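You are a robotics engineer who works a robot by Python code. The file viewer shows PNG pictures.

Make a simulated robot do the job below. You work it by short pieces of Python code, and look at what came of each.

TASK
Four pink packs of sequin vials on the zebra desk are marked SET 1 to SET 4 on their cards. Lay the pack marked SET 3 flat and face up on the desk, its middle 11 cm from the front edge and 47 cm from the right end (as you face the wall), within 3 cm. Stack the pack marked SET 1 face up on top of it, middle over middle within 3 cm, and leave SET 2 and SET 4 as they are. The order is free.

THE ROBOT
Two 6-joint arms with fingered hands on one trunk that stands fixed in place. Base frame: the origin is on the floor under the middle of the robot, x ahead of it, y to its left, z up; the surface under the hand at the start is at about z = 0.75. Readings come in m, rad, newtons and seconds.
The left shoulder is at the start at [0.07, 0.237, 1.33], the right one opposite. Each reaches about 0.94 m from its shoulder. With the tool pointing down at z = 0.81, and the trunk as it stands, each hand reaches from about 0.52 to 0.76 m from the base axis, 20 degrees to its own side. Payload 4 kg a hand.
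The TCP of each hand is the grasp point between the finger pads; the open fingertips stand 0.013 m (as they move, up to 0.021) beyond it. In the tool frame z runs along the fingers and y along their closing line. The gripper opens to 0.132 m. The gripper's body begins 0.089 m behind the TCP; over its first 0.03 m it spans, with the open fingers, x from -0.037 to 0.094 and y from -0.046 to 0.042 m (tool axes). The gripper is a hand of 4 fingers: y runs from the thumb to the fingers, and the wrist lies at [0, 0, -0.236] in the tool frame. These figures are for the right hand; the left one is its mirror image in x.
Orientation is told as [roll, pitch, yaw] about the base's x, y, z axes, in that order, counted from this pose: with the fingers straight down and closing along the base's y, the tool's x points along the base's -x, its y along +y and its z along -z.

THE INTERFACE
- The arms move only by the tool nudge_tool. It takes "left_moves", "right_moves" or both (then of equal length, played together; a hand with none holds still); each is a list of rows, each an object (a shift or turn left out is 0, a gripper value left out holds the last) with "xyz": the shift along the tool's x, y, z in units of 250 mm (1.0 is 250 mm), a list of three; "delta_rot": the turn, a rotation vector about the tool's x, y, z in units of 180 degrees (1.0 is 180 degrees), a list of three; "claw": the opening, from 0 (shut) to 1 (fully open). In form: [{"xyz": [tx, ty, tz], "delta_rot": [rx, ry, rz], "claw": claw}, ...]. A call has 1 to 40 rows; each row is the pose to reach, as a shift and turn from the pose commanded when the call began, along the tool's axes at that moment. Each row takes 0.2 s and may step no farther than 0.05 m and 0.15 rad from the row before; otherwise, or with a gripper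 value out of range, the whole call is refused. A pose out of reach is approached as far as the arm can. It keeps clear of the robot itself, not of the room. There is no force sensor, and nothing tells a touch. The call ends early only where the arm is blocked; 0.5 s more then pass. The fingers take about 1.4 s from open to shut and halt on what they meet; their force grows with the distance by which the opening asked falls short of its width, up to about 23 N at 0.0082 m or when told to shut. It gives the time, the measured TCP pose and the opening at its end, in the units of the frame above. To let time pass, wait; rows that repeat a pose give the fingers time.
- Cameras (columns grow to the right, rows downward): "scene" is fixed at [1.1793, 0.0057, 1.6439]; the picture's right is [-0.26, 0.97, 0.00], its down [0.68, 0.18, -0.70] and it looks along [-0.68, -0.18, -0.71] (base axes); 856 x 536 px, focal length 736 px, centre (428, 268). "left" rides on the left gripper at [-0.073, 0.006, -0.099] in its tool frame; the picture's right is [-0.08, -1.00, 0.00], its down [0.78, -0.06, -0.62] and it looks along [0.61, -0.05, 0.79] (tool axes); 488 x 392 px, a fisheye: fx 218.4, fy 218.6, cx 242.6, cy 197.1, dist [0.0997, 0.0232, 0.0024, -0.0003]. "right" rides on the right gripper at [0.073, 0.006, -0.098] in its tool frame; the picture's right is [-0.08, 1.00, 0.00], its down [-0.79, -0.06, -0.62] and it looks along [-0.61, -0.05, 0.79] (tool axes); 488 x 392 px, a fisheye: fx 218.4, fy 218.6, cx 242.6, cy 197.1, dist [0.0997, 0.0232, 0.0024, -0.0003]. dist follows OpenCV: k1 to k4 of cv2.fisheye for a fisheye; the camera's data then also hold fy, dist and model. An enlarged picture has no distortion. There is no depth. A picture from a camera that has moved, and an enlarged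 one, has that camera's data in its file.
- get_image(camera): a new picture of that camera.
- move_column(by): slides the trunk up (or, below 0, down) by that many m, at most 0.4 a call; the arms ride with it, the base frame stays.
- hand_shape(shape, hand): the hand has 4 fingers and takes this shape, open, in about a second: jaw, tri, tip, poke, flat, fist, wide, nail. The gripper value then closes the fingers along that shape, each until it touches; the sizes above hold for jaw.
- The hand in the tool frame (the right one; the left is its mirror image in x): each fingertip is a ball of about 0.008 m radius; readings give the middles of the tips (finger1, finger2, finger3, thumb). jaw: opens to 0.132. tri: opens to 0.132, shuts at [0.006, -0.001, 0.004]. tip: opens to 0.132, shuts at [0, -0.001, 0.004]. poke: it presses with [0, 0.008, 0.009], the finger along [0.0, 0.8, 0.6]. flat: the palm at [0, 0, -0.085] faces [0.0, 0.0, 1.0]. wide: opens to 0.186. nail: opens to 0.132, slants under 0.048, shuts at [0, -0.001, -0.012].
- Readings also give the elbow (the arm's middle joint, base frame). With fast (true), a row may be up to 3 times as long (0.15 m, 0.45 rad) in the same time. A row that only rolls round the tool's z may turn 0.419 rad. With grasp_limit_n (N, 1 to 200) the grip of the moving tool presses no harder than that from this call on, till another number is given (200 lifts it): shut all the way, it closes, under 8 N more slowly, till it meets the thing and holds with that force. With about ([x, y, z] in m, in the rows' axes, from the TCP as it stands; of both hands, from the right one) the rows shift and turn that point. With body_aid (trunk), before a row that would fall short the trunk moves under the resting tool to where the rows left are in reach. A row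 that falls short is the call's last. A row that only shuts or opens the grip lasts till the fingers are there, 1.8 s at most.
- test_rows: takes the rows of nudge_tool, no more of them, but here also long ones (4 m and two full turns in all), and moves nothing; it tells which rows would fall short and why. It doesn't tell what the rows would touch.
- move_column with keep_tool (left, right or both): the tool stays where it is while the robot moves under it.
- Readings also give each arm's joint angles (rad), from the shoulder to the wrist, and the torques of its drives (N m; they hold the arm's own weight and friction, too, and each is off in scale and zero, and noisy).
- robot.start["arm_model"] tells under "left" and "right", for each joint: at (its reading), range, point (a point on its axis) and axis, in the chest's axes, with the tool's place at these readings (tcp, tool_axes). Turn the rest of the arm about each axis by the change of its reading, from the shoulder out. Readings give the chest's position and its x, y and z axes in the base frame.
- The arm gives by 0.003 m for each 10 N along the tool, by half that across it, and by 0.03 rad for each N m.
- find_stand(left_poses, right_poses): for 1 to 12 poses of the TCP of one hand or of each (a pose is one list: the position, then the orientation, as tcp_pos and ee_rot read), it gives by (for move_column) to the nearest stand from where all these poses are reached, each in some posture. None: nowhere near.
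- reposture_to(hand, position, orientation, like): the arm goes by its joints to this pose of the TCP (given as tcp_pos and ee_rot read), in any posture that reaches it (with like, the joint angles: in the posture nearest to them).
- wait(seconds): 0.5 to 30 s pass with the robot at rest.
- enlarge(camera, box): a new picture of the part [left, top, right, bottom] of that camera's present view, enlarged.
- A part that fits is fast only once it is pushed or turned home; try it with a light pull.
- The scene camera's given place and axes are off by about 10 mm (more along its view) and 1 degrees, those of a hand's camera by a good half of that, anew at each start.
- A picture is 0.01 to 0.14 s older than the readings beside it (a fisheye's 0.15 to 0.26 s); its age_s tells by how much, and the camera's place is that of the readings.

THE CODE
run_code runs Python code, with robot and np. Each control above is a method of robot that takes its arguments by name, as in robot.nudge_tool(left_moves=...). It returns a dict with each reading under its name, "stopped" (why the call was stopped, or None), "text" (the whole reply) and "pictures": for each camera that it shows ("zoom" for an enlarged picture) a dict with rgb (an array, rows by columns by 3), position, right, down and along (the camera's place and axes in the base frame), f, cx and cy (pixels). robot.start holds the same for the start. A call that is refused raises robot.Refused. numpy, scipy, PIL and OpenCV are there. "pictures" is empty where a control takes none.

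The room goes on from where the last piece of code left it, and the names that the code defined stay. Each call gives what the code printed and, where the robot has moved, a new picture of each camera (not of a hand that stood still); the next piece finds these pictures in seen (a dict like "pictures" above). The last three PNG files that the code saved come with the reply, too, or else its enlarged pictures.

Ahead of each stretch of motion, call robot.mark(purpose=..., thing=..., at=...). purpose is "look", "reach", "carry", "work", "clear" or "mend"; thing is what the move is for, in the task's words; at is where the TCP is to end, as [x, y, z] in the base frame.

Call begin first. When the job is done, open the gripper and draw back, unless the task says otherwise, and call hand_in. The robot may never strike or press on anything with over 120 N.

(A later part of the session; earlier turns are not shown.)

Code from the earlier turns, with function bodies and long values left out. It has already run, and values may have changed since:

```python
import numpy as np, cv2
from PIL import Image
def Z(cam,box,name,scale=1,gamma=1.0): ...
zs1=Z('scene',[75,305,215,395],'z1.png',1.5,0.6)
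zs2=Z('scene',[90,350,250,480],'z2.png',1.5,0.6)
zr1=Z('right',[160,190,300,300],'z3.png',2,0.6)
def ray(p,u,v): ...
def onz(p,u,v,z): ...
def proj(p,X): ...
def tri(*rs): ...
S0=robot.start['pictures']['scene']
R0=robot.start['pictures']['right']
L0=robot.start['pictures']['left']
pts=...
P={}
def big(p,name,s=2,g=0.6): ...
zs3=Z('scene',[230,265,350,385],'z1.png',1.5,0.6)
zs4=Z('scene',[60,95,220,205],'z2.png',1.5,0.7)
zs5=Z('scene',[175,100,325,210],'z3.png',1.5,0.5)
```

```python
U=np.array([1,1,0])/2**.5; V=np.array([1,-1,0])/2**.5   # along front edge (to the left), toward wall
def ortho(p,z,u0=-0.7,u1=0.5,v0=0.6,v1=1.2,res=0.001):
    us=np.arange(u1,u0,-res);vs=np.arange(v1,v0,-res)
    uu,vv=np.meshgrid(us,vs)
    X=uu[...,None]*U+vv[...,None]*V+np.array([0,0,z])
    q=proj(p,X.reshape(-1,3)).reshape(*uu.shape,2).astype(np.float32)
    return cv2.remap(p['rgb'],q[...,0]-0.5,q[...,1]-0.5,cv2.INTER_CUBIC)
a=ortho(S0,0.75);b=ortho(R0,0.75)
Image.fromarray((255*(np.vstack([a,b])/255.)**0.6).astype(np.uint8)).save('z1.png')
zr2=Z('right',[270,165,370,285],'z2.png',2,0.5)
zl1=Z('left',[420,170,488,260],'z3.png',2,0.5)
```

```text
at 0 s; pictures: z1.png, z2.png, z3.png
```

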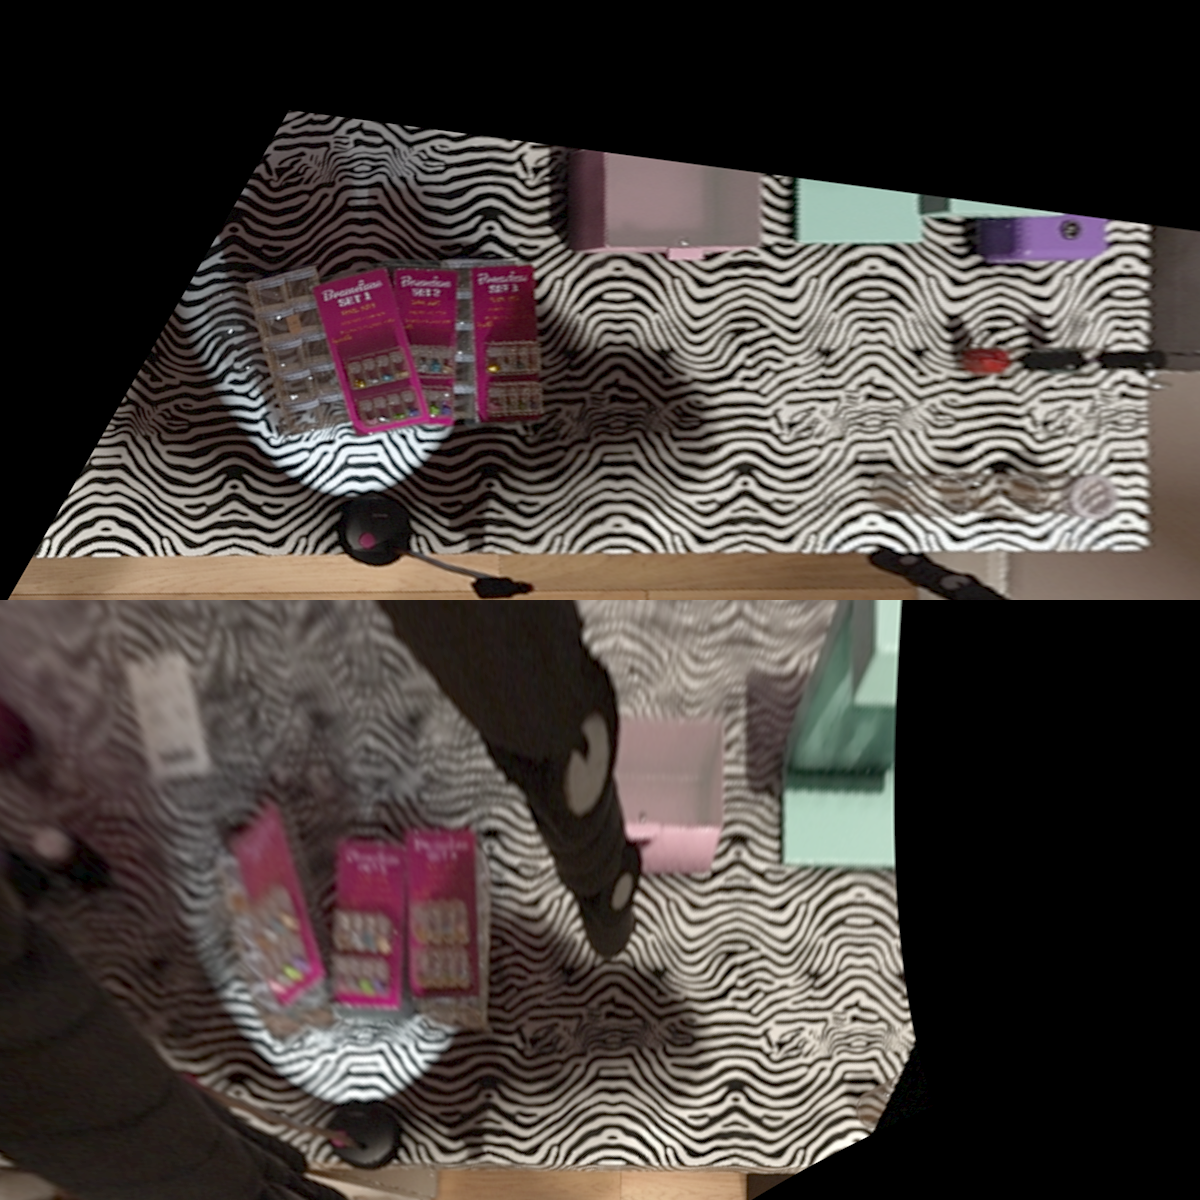

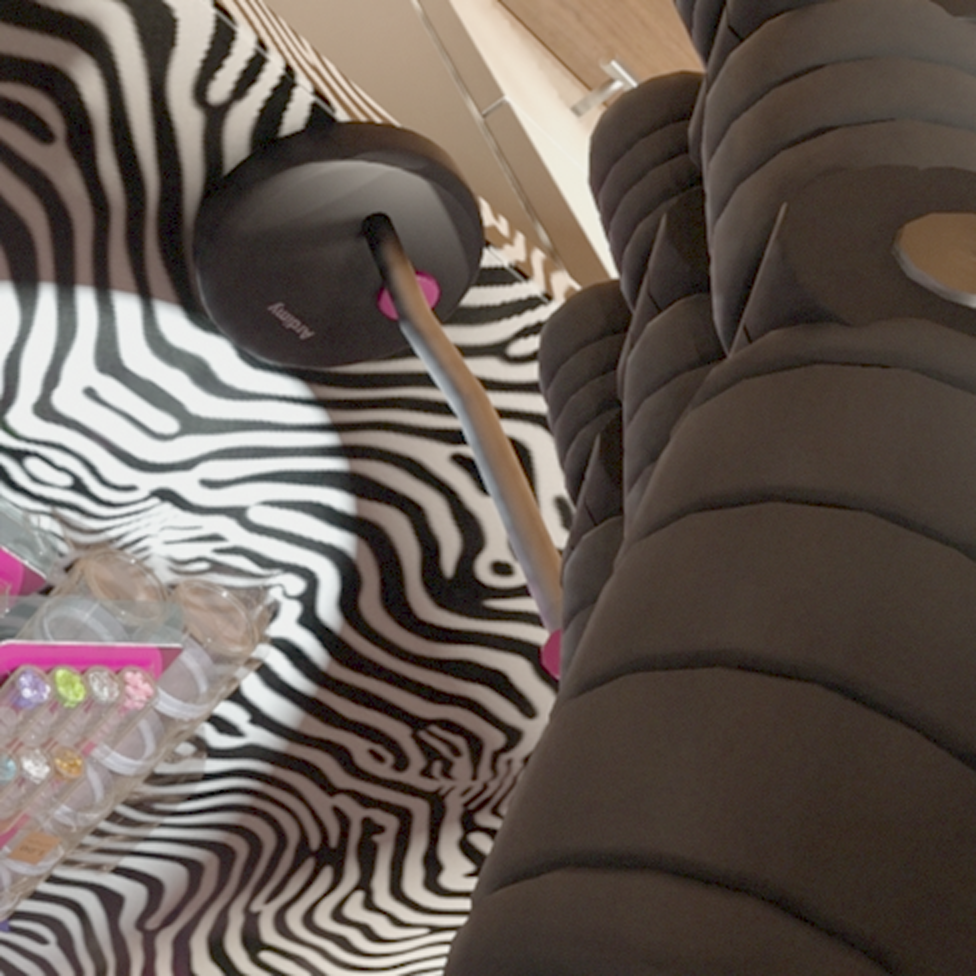

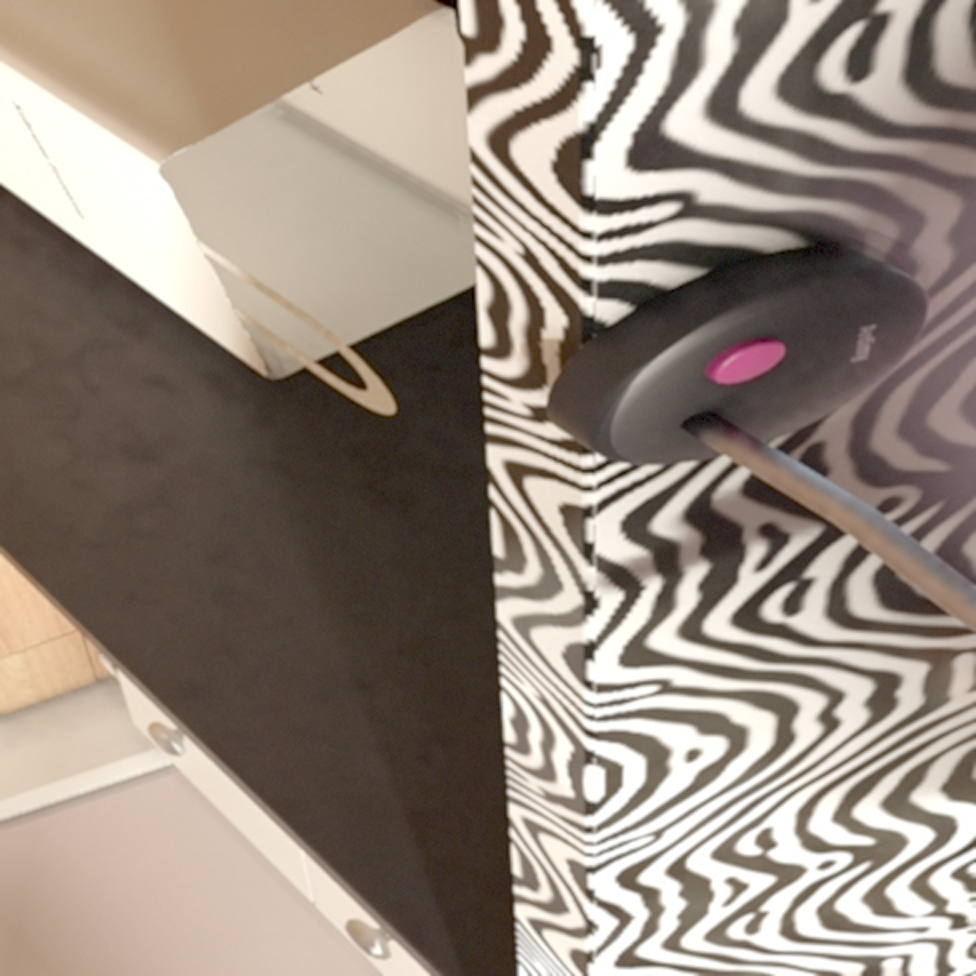

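```python
from scipy.spatial.transform import Rotation as Rot
B0=np.diag([-1.,1,-1])
def Rtool(rpy): return Rot.from_euler('xyz',rpy).as_matrix()@B0
st=robot.start
def tips(st,h): return np.array(st[h+'_tcp_pos'])+np.array(st[h+'_fingertips'])@Rtool(st[h+'_ee_rot']).T
def draw(p,Xs,name,s=1.5,g=0.5,rad=0.008):
    im=(255*(p['rgb']/255.)**g).astype(np.uint8)
    im=cv2.resize(im,None,fx=s,fy=s,interpolation=cv2.INTER_CUBIC)
    for X in Xs:
        q=proj(p,X)[0]*s; d=np.linalg.norm(X-p['position'])
        cv2.circle(im,(int(q[0]),int(q[1])),int(p['f']*s*rad/d),(0,255,0),1)
        print(name,X,q,p['f']*s*rad/d)
    Image.fromarray(im).save(name)
draw(zs5,tips(st,'right'),'z1.png')
zs6=Z('scene',[655,390,856,516],'t.png')
draw(zs6,tips(st,'left'),'z2.png')
zr3=Z('right',[100,120,400,260],'t.png')
draw(zr3,tips(st,'right'),'z3.png',s=3)
```

```text
z1.png [ 0.3714 -0.3995  0.9488] [1073.7675  563.49  ] 37.75934785585197
z1.png [ 0.3943 -0.3995  0.949 ] [1032.08   629.885] 38.30440920827583
z1.png [ 0.4174 -0.3988  0.9494] [991.9203 698.6334] 38.87536010668392
z1.png [ 0.3941 -0.5486  0.9505] [366.9514 506.8674] 36.32793690330769
z2.png [0.7217 0.3105 0.9572] [1170.5238  659.4883] 42.72805207497427
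z2.png [0.6981 0.311  0.9571] [1156.2251  530.0689] 42.116692892957445
z2.png [0.6755 0.3108 0.957 ] [1138.681   410.2297] 41.53901716453077
z2.png [0.6989 0.1609 0.9574] [199.0779 321.1306] 44.110417152431225
z3.png [ 0.3714 -0.3995  0.9488] [1306.7972  524.9836] 54.23471735650351
z3.png [ 0.3943 -0.3995  0.949 ] [1250.0131  686.527 ] 50.53508374984957
z3.png [ 0.4174 -0.3988  0.9494] [1209.712   817.0428] 46.41139421702125
z3.png [ 0.3941 -0.5486  0.9505] [170.1844 760.1928] 49.52412544441191
at 0 s; pictures: z2.png, t.png, z3.png
```

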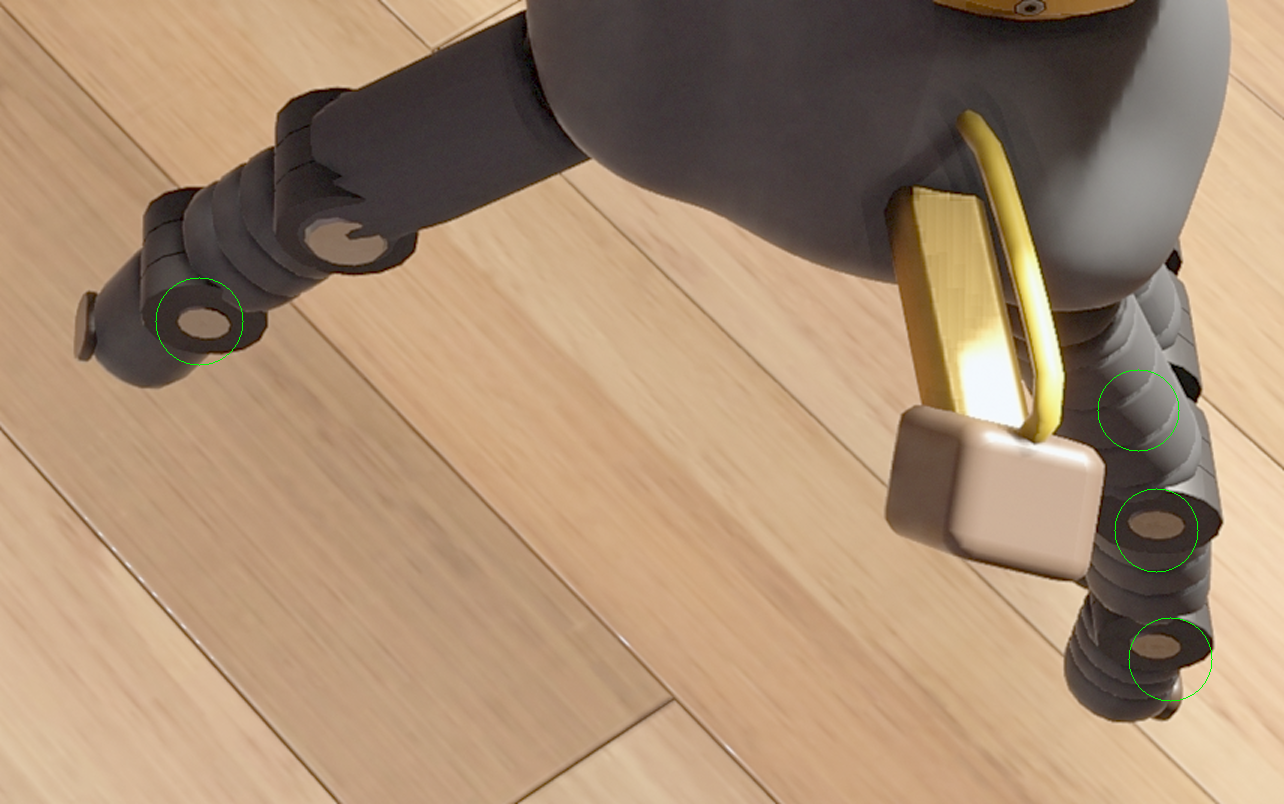

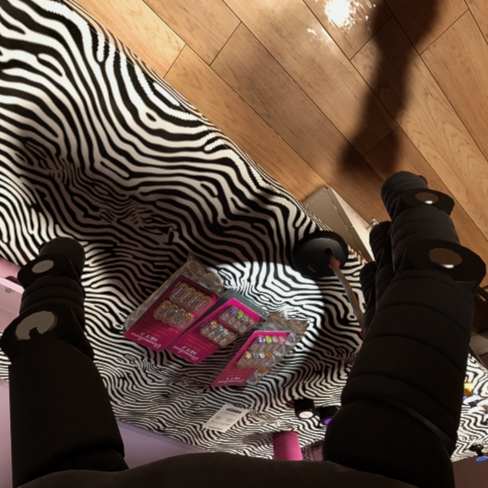

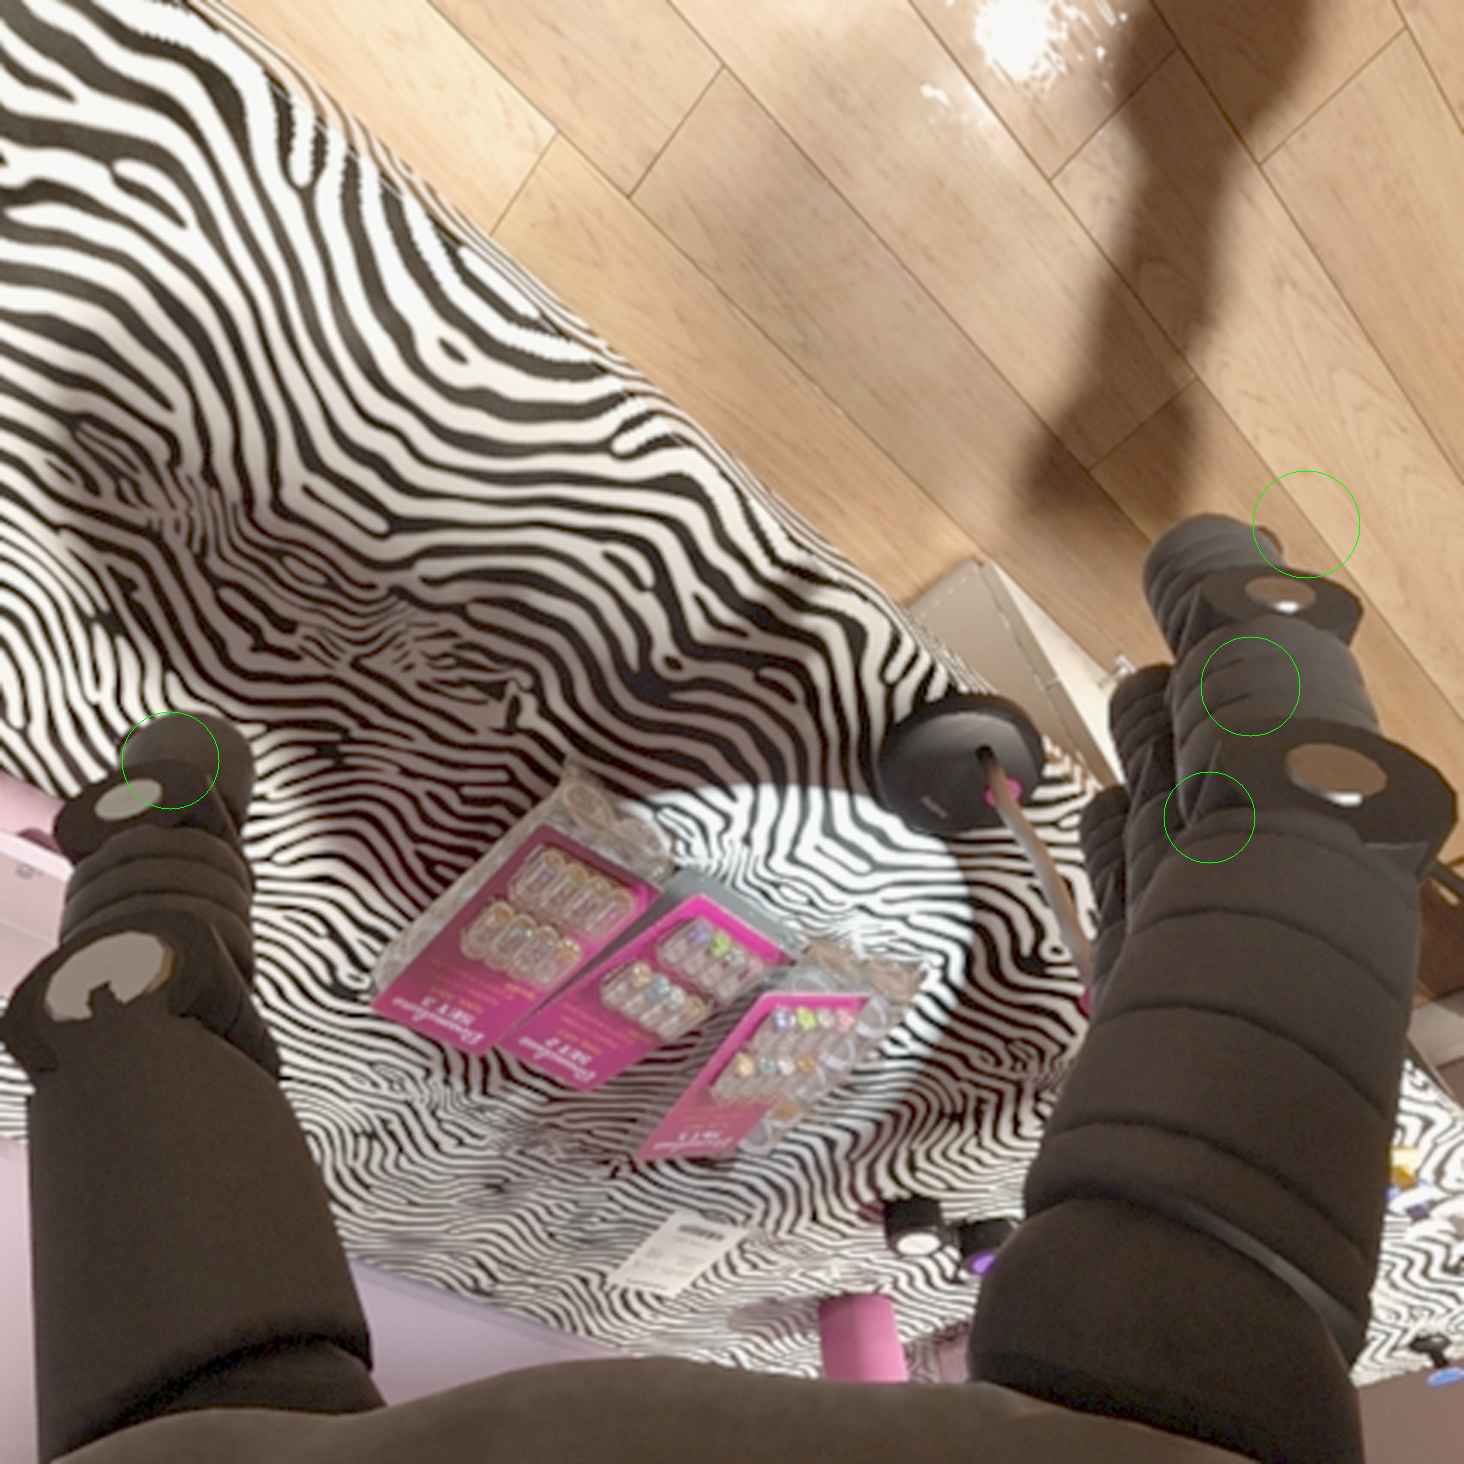

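```python
def frame(p): return np.c_[p['right'],p['down'],p['along']]
def tag(p,cam,parent):
    p=dict(p); p['cam']=cam; p['Rp']=frame(parent); return p
S0=tag(S0,'scene',S0);R0=tag(R0,'right',R0);L0=tag(L0,'left',L0)
par={'scene':S0,'right':R0,'left':L0}
zs1,zs2,zs3,zs4,zs5,zs6=[tag(p,'scene',S0) for p in (zs1,zs2,zs3,zs4,zs5,zs6)]
zr1,zr2,zr3=[tag(p,'right',R0) for p in (zr1,zr2,zr3)]
zl1=tag(zl1,'left',L0)
CAL={k:np.zeros(6) for k in par}
def cor(p,c=None):
    c=CAL[p['cam']] if c is None else c
    Rp=p['Rp'];M=Rp@Rot.from_rotvec(c[3:]).as_matrix()@Rp.T
    q=dict(p);q['position']=np.array(p['position'])+Rp@c[:3]
    for k in('right','down','along'): q[k]=M@np.array(p[k])
    return q
def zoom(cam,box):
    parent=robot.get_image(camera=cam)['pictures'][cam]
    return tag(robot.enlarge(camera=cam,box=[int(b) for b in box])['pictures']['zoom'],cam,parent)
TS=[zoom('scene',[x,y,x+214,y+134]) for x in (0,190) for y in (100,200,300,402)]
TR=[zoom('right',[x,y,x+120,y+120]) for (x,y) in [(10,20),(90,10),(10,100),(100,90),(190,100),(150,170),(240,170),(200,230),(120,200)]]
TL=[zoom('left',[x,y,x+70,y+70]) for (x,y) in [(410,0),(418,50),(418,110),(418,170),(418,220)]]
def grid(z,u0,u1,v0,v1,res):
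    us=np.arange(u1,u0,-res);vs=np.arange(v1,v0,-res)
    uu,vv=np.meshgrid(us,vs)
    return uu[...,None]*U+vv[...,None]*V+np.array([0,0,z])
def samp(p,X):
    q=proj(p,X.reshape(-1,3)).reshape(*X.shape[:2],2).astype(np.float32)
    fr=((X-p['position'])@p['along'])>0
    h,w=p['rgb'].shape[:2]
    m=fr&(q[...,0]>1)&(q[...,0]<w-1)&(q[...,1]>1)&(q[...,1]<h-1)
    return cv2.remap(p['rgb'],q[...,0]-0.5,q[...,1]-0.5,cv2.INTER_LINEAR),m
def mosaic(T,X):
    out=np.zeros(X.shape,np.uint8);idx=-np.ones(X.shape[:2],int)
    for i,p in enumerate(T):
        im,m=samp(cor(p),X);out[m]=im[m];idx[m]=i
    return out,idx
X=grid(0.75,-0.7,0.7,0.6,1.1,0.001)
a,ia=mosaic(TS,X);b,ib=mosaic(TR,X);c,ic=mosaic(TL,X)
Image.fromarray((255*(np.vstack([a,b,c])/255.)**0.6).astype(np.uint8)).save('z1.png')
```

```text
at 0 s; pictures: z1.png
```

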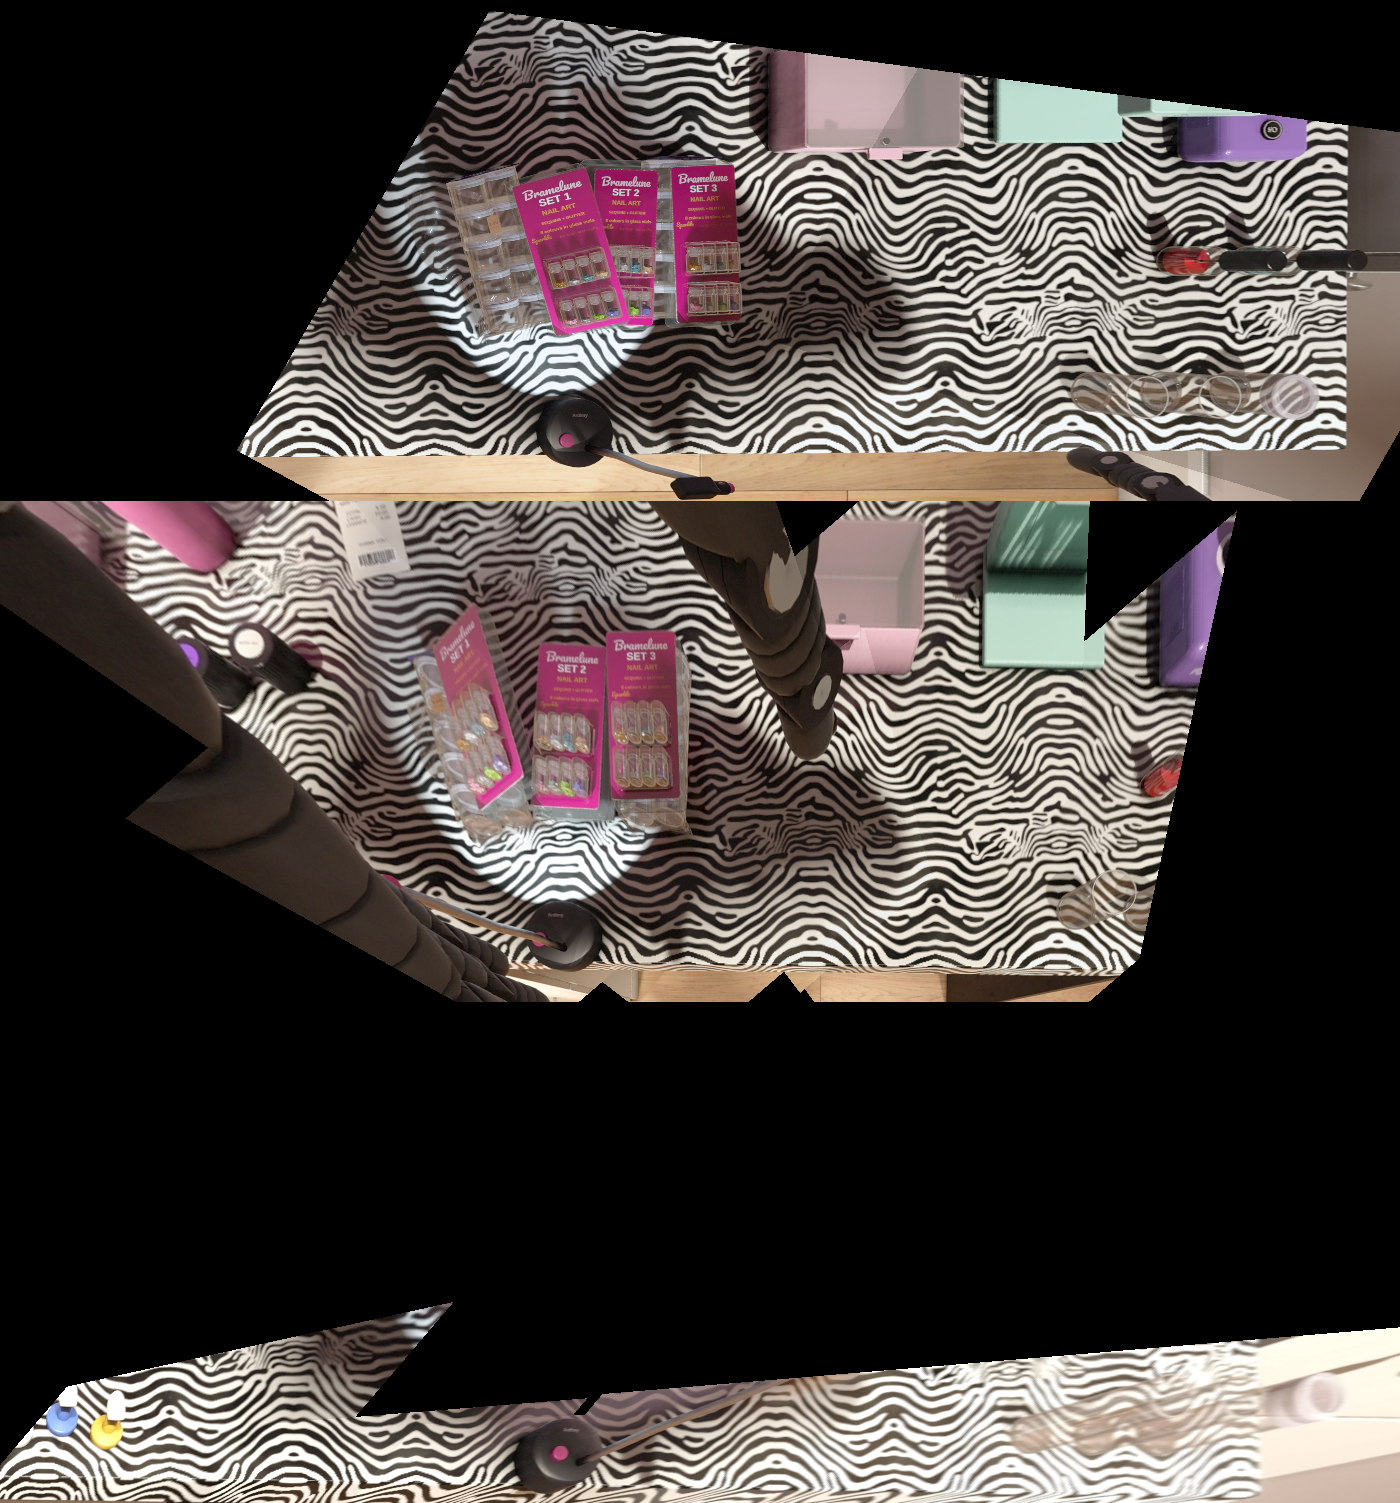

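```python
from scipy.optimize import least_squares
def prep(im,s=6):
    g=cv2.cvtColor(im,cv2.COLOR_RGB2GRAY).astype(np.float32)
    g=np.sqrt(g+1);g=cv2.GaussianBlur(g,(0,0),0.8)
    return g-cv2.GaussianBlur(g,(0,0),s)
def match(TA,TB,X,hw=22,sr=30,step=25,thr=0.7):
    a,ia=mosaic(TA,X);b,ib=mosaic(TB,X);ga,gb=prep(a),prep(b);out=[]
    H,W=ga.shape
    du=X[0,1]-X[0,0];dv=X[1,0]-X[0,0]
    for y in range(hw+sr,H-hw-sr,step):
        for x in range(hw+sr,W-hw-sr,step):
            if ia[y-hw:y+hw+1,x-hw:x+hw+1].min()<0: continue
            t=ga[y-hw:y+hw+1,x-hw:x+hw+1]
            if t.std()<0.05: continue
            gy,gx=np.gradient(t);ev=np.linalg.eigvalsh([[np.sum(gx*gx),np.sum(gx*gy)],[np.sum(gx*gy),np.sum(gy*gy)]])
            if ev[0]/ev[1]<0.12: continue
            r=cv2.matchTemplate(gb[y-hw-sr:y+hw+sr+1,x-hw-sr:x+hw+sr+1],t,cv2.TM_CCOEFF_NORMED)
            _,m,_,(px,py)=cv2.minMaxLoc(r)
            if m<thr or px in(0,2*sr) or py in (0,2*sr): continue
            dx=px-sr+0.5*(r[py,px-1]-r[py,px+1])/(r[py,px-1]-2*m+r[py,px+1]);dy=py-sr+0.5*(r[py-1,px]-r[py+1,px])/(r[py-1,px]-2*m+r[py+1,px])
            yb,xb=int(round(y+dy)),int(round(x+dx))
            if ib[yb-hw:yb+hw+1,xb-hw:xb+hw+1].min()<0: continue
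            pa=TA[ia[y,x]];pb=TB[ib[yb,xb]]
            out.append((pa,proj(cor(pa),X[y,x])[0],pb,proj(cor(pb),X[y,x]+du*dx+dv*dy)[0],(x,y,dx,dy,m)))
    return out
def pack(ms):
    # nominal rays in arrays
    def one(i,j):
        O=np.array([m[i]['position'] for m in ms]);Rp=np.array([m[i]['Rp'] for m in ms])
        D=np.array([m[i]['Rp'].T@ray(m[i],*m[j])[1] for m in ms])
        return ms[0][i]['cam'],O,Rp,D
    return one(0,1),one(2,3)
def hit(pk,cal,z):
    cam,O,Rp,D=pk;c=cal[cam]
    o=O+Rp@c[:3];d=np.einsum('nij,nj->ni',Rp,D@Rot.from_rotvec(c[3:]).as_matrix().T)
    return o+d*((z-o[:,2])/d[:,2])[:,None]
tr=tips(st,'right');tl=tips(st,'left')
TIPS=[(zs5,(1000/1.5,580/1.5),tr[0]),(zs5,(957/1.5,648/1.5),tr[1]),(zs5,(905/1.5,717/1.5),tr[2]),(zs5,(286/1.5,525/1.5),tr[3]),
      (zs6,(1120/1.5,668/1.5),tl[0]),(zs6,(148/1.5,333/1.5),tl[3]),
      (zr3,(1208/3,579/3),tr[0]),(zr3,(1162/3,718/3),tr[1]),(zr3,(1125/3,834/3),tr[2]),(zr3,(186/3,777/3),tr[3]),
      (L0,(331/3,432/3),tl[0]),(L0,(360/3,535/3),tl[1]),(L0,(385/3,619/3),tl[2]),(L0,(1075/3,582/3),tl[3])]
ZD=0.75
def solve(desk,floor=[],extra=None):
    global ZD
    pd=[pack(m) for m in desk if len(m)];pf=[pack(m) for m in floor if len(m)]
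    def un(x): return {'scene':x[0:6],'right':x[6:12],'left':x[12:18]},x[18]
    def res(x):
        cal,z=un(x);r=[]
        r+=[x[0:3]/[.01,.01,.015],x[3:6]/0.017,x[6:9]/[.006,.006,.01],x[9:12]/0.01,x[12:15]/[.006,.006,.01],x[15:18]/0.01,[(z-0.75)/0.01]]
        for p,uv,Xt in TIPS:
            o,d=ray(cor(p,cal[p['cam']]),*uv);r.append(np.cross(Xt-o,d)/0.001)
        for A,B in pd:
            e=(hit(A,cal,z)-hit(B,cal,z))[:,:2]/0.0007;n=np.linalg.norm(e,axis=1,keepdims=True)
            r.append((e/np.sqrt(1+n**2/4)*min(1,(30/len(e))**.5)).ravel())
        for A,B in pf:
            e=(hit(A,cal,0)-hit(B,cal,0))[:,:2]/0.002;n=np.linalg.norm(e,axis=1,keepdims=True)
            r.append((e/np.sqrt(1+n**2/4)*min(1,(30/len(e))**.5)).ravel())
        if extra: r.append(extra(cal,z))
        return np.concatenate(r)
    x0=np.r_[CAL['scene'],CAL['right'],CAL['left'],ZD]
    s=least_squares(res,x0,x_scale=0.01)
    cal,ZD=un(s.x);CAL.update(cal)
    sd=np.sqrt(np.diag(np.linalg.inv(s.jac.T@s.jac)))
    print(CAL,'ZD',ZD,'+-',sd[-1],'cost',s.cost)
    for A,B in pd: print('desk',A[0],B[0],len(A[1]),np.percentile(np.linalg.norm(hit(A,cal,ZD)-hit(B,cal,ZD),axis=1),[50,90]))
    for A,B in pf: print('floor',A[0],B[0],len(A[1]),np.percentile(np.linalg.norm(hit(A,cal,0)-hit(B,cal,0),axis=1),[50,90]))
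    print('tips',np.round([1000*np.linalg.norm(np.cross(Xt-ray(cor(p),*uv)[0],ray(cor(p),*uv)[1])) for p,uv,Xt in TIPS],1))
solve([])
for it in range(2):
    X=grid(ZD,-0.7,0.7,0.6,1.15,0.001)
    m1=match(TS,TR,X,sr=20 if it==0 else 6);m2=match(TS,TL,X,sr=25 if it==0 else 8,thr=0.6,step=15)
    solve([m1,m2])
```

```text
{'scene': array([0.0042, 0.0013, 0.0061, 0.0045, 0.009 , 0.0044]), 'right': array([ 0.0044, -0.0031, -0.0135, -0.0003,  0.004 , -0.0055]), 'left': array([ 0.0017,  0.0031, -0.001 , -0.0016,  0.0004, -0.0026])} ZD 0.75 +- 0.01 cost 5.121905116394275
tips [0.6 0.5 1.8 0.5 0.1 0.3 0.7 0.1 1.  0.2 0.3 0.4 0.2 0.2]
{'scene': array([0.0041, 0.005 , 0.0065, 0.0082, 0.0095, 0.003 ]), 'right': array([ 0.0051, -0.0021, -0.0132,  0.0052, -0.0014, -0.0101]), 'left': array([ 0.0001,  0.0029, -0.0013, -0.0058,  0.0107,  0.004 ])} ZD 0.7495733291385741 +- 0.0005875078026831678 cost 21.046377776218215
desk scene right 187 [0.0002 0.0005]
desk scene left 39 [0.0005 0.0011]
tips [1.  0.8 1.5 0.8 0.2 0.5 0.4 0.3 1.4 0.4 0.2 0.5 0.3 1. ]
{'scene': array([0.0045, 0.0047, 0.007 , 0.008 , 0.0091, 0.0028]), 'right': array([ 0.0051, -0.0021, -0.0131,  0.0051, -0.0013, -0.0106]), 'left': array([-0.0003,  0.0027, -0.001 , -0.0054,  0.0115,  0.0051])} ZD 0.7497872420686215 +- 0.0005622639930326446 cost 15.963699533698056
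desk scene right 181 [0.0002 0.0004]
desk scene left 233 [0.0003 0.0008]
tips [1.  0.8 1.4 0.8 0.3 0.5 0.4 0.3 1.4 0.5 0.2 0.7 0.6 0.8]
at 0 s; pictures: none, as the robot has not moved
```

```python
def T2(*obs):
    X,e=tri(*[ray(cor(p),u/s,v/s) for p,u,v,s in obs]);return X,np.round(np.array(e)*1000,1)
def uvz(X): return np.array([X@U,X@V,X[2]])
def xyz(u,v,z): return u*U+v*V+np.array([0,0,z])
pts={'3_topL':((zs1,104,437,1.5),(zr1,92,511,2)),
'3_topR':((zs1,203,693,1.5),(zr1,264,591,2)),
'3_botL':((zs1,985,72,1.5),(zr1,357,232,2)),
'3_botR':((zs1,1111,306,1.5),(zr1,545,333,2)),
'2_topL':((zs2,211,231,1.5),(zr1,288,572,2)),
'2_topR':((zs2,266,433,1.5),(zr1,432,644,2)),
'2_botL':((zs1,1168,395,1.5),(zr1,593,339,2)),
'1_topL':((zs2,268,467,1.5),(zr1,497,747,2)),
'1_topR':((zs2,436,675,1.5),(zr1,641,735,2)),
'1_botL':((zs2,862,62,1.5),(zr1,698,492,2)),
'1_botR':((zs2,1026,256,1.5),(zr1,862,495,2)),
'lampbtn':((zs3,675,620,1.5),(zr2,408,293,2),(zl1,745,358,2)),
'lampneck':((zs3,668,545,1.5),(zr2,376,222,2),(zl1,697,424,2)),
'lamptop':((zs3,597,98,1.5),(zr2,560,655,2)),
}
for k,ob in pts.items():
    X,e=T2(*ob);P[k]=X;print(k,X,'uvz',uvz(X),e)
for s in '31':
    print(s,np.array([np.linalg.norm(P[s+a]-P[s+b]) for a,b in [('_topL','_topR'),('_botL','_botR'),('_topL','_botL'),('_topR','_botR')]]))
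for nm,(p,u,v) in {'corner':(zs4,787,106),'endA':(zs4,0,322),'endB':(zs4,400,211),'frontA':(zs4,1187,803),'frontB':(zs3,385,0),'frontC':(zs3,848,803)}.items():
    X=onz(cor(p),u/1.5,v/1.5,ZD);print(nm,X,uvz(X))
print(uvz(onz(cor(S0),408.5,535,ZD)))
X=grid(ZD,-0.7,0.7,0.6,1.1,0.001)
a,ia=mosaic(TS,X);b,ib=mosaic(TR,X)
Image.fromarray((255*(np.vstack([a,b])/255.)**0.6).astype(np.uint8)).save('z1.png')
```

```text
3_topL [ 0.6509 -0.6392  0.7918] uvz [0.0083 0.9122 0.7918] [0.2 0.2]
3_topR [ 0.6927 -0.5943  0.793 ] uvz [0.0696 0.9101 0.793 ] [0. 0.]
3_botL [ 0.5428 -0.5388  0.7928] uvz [0.0028 0.7648 0.7928] [0.1 0.1]
3_botR [ 0.5835 -0.4944  0.7913] uvz [0.063  0.7622 0.7913] [0.1 0.1]
2_topL [ 0.6941 -0.5885  0.7853] uvz [0.0747 0.907  0.7853] [0.5 0.5]
2_topR [ 0.7386 -0.5472  0.7847] uvz [0.1354 0.9092 0.7847] [0.5 0.5]
2_botL [ 0.5934 -0.4814  0.7842] uvz [0.0792 0.76   0.7842] [0.6 0.6]
1_topL [ 0.7595 -0.5252  0.811 ] uvz [0.1657 0.9085 0.811 ] [0.2 0.2]
1_topR [ 0.7863 -0.4765  0.7927] uvz [0.2191 0.8929 0.7927] [0.5 0.5]
1_botL [ 0.6288 -0.4546  0.8107] uvz [0.1232 0.766  0.8107] [0.3 0.3]
1_botR [ 0.6571 -0.4045  0.7917] uvz [0.1786 0.7507 0.7917] [0.5 0.5]
lampbtn [ 0.5614 -0.3527  0.7656] uvz [0.1475 0.6464 0.7656] [0.8 0.2 0.9]
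lampneck [ 0.5398 -0.3629  0.765 ] uvz [0.1251 0.6383 0.765 ] [0.4 0.1 0.3]
lamptop [ 0.5287 -0.3664  0.8971] uvz [0.1148 0.6329 0.8971] [0.5 0.5]
3 [0.0614 0.0602 0.1475 0.148 ]
1 [0.0586 0.0605 0.1486 0.1479]
corner [-0.0149 -0.9014  0.7498] [-0.6479  0.6268  0.7498]
endA [ 0.1428 -1.0602  0.7498] [-0.6487  0.8506  0.7498]
endB [ 0.0641 -0.9819  0.7498] [-0.6489  0.7396  0.7498]
frontA [ 0.2501 -0.6405  0.7498] [-0.2761  0.6297  0.7498]
frontB [ 0.3805 -0.5068  0.7498] [-0.0893  0.6274  0.7498]
frontC [ 0.587  -0.3036  0.7498] [0.2004 0.6298 0.7498]
[0.4661 0.6307 0.7498]
at 0 s; pictures: z1.png
```

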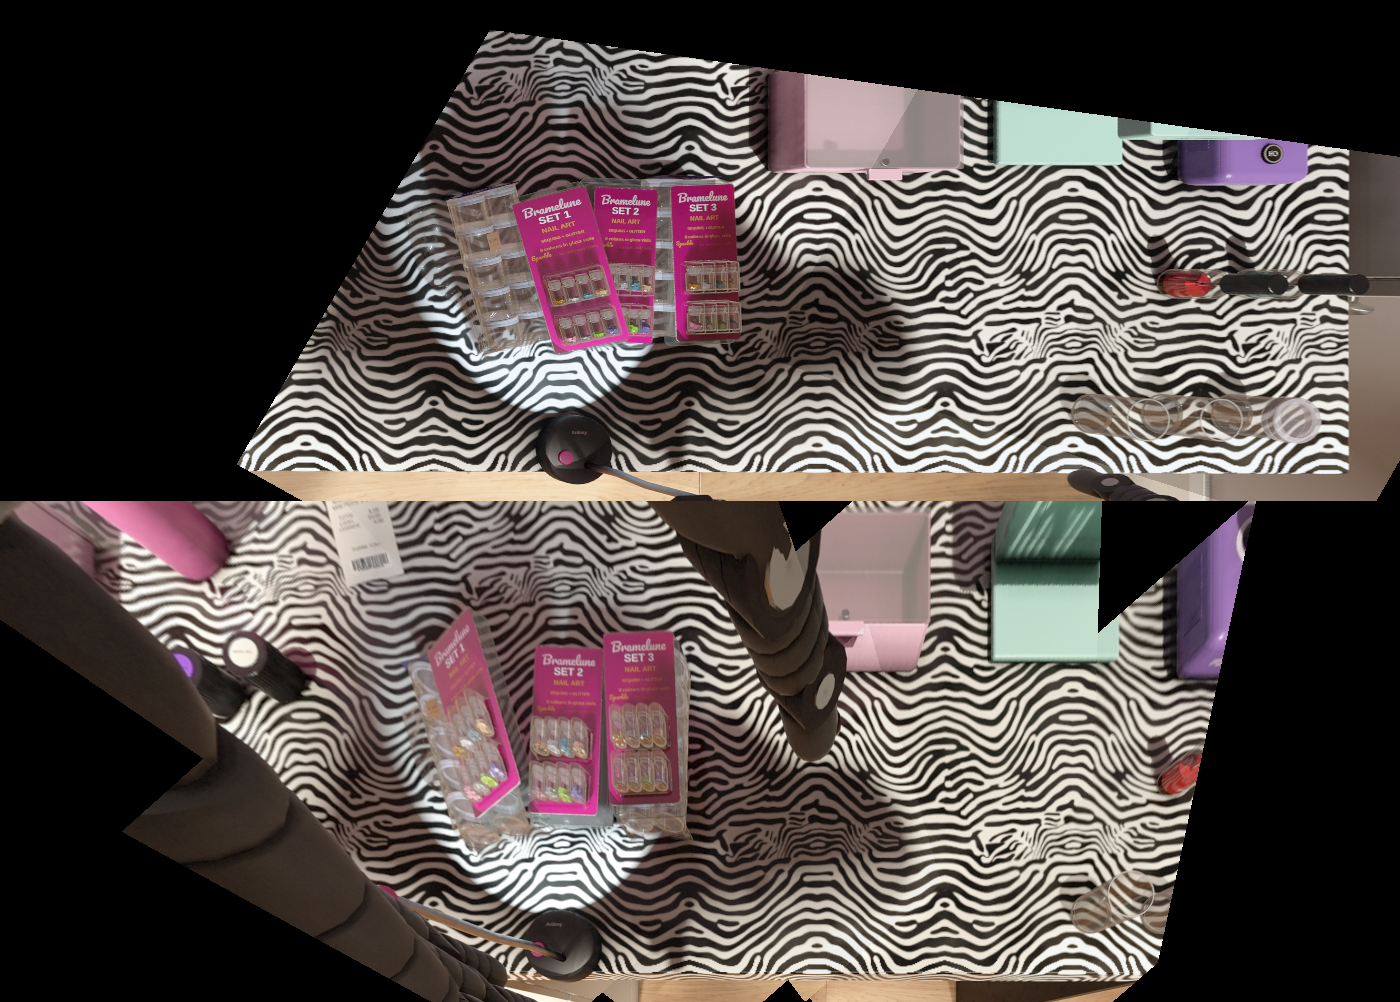

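```python
def ZZ(cam,box,name,scale=1,gamma=0.6):
    p=zoom(cam,box);im=(255*(p['rgb']/255.)**gamma).astype(np.uint8)
    if scale!=1: im=cv2.resize(im,None,fx=scale,fy=scale,interpolation=cv2.INTER_CUBIC)
    Image.fromarray(im).save(name);return p
zs7=ZZ('scene',[70,345,170,465],'z1.png',2,0.5)
zr4=ZZ('right',[190,190,260,260],'z2.png',2.5,0.5)
zr5=ZZ('right',[225,220,300,292],'z3.png',2.5,0.5)
```

```text
at 0 s; pictures: z1.png, z2.png, z3.png
```

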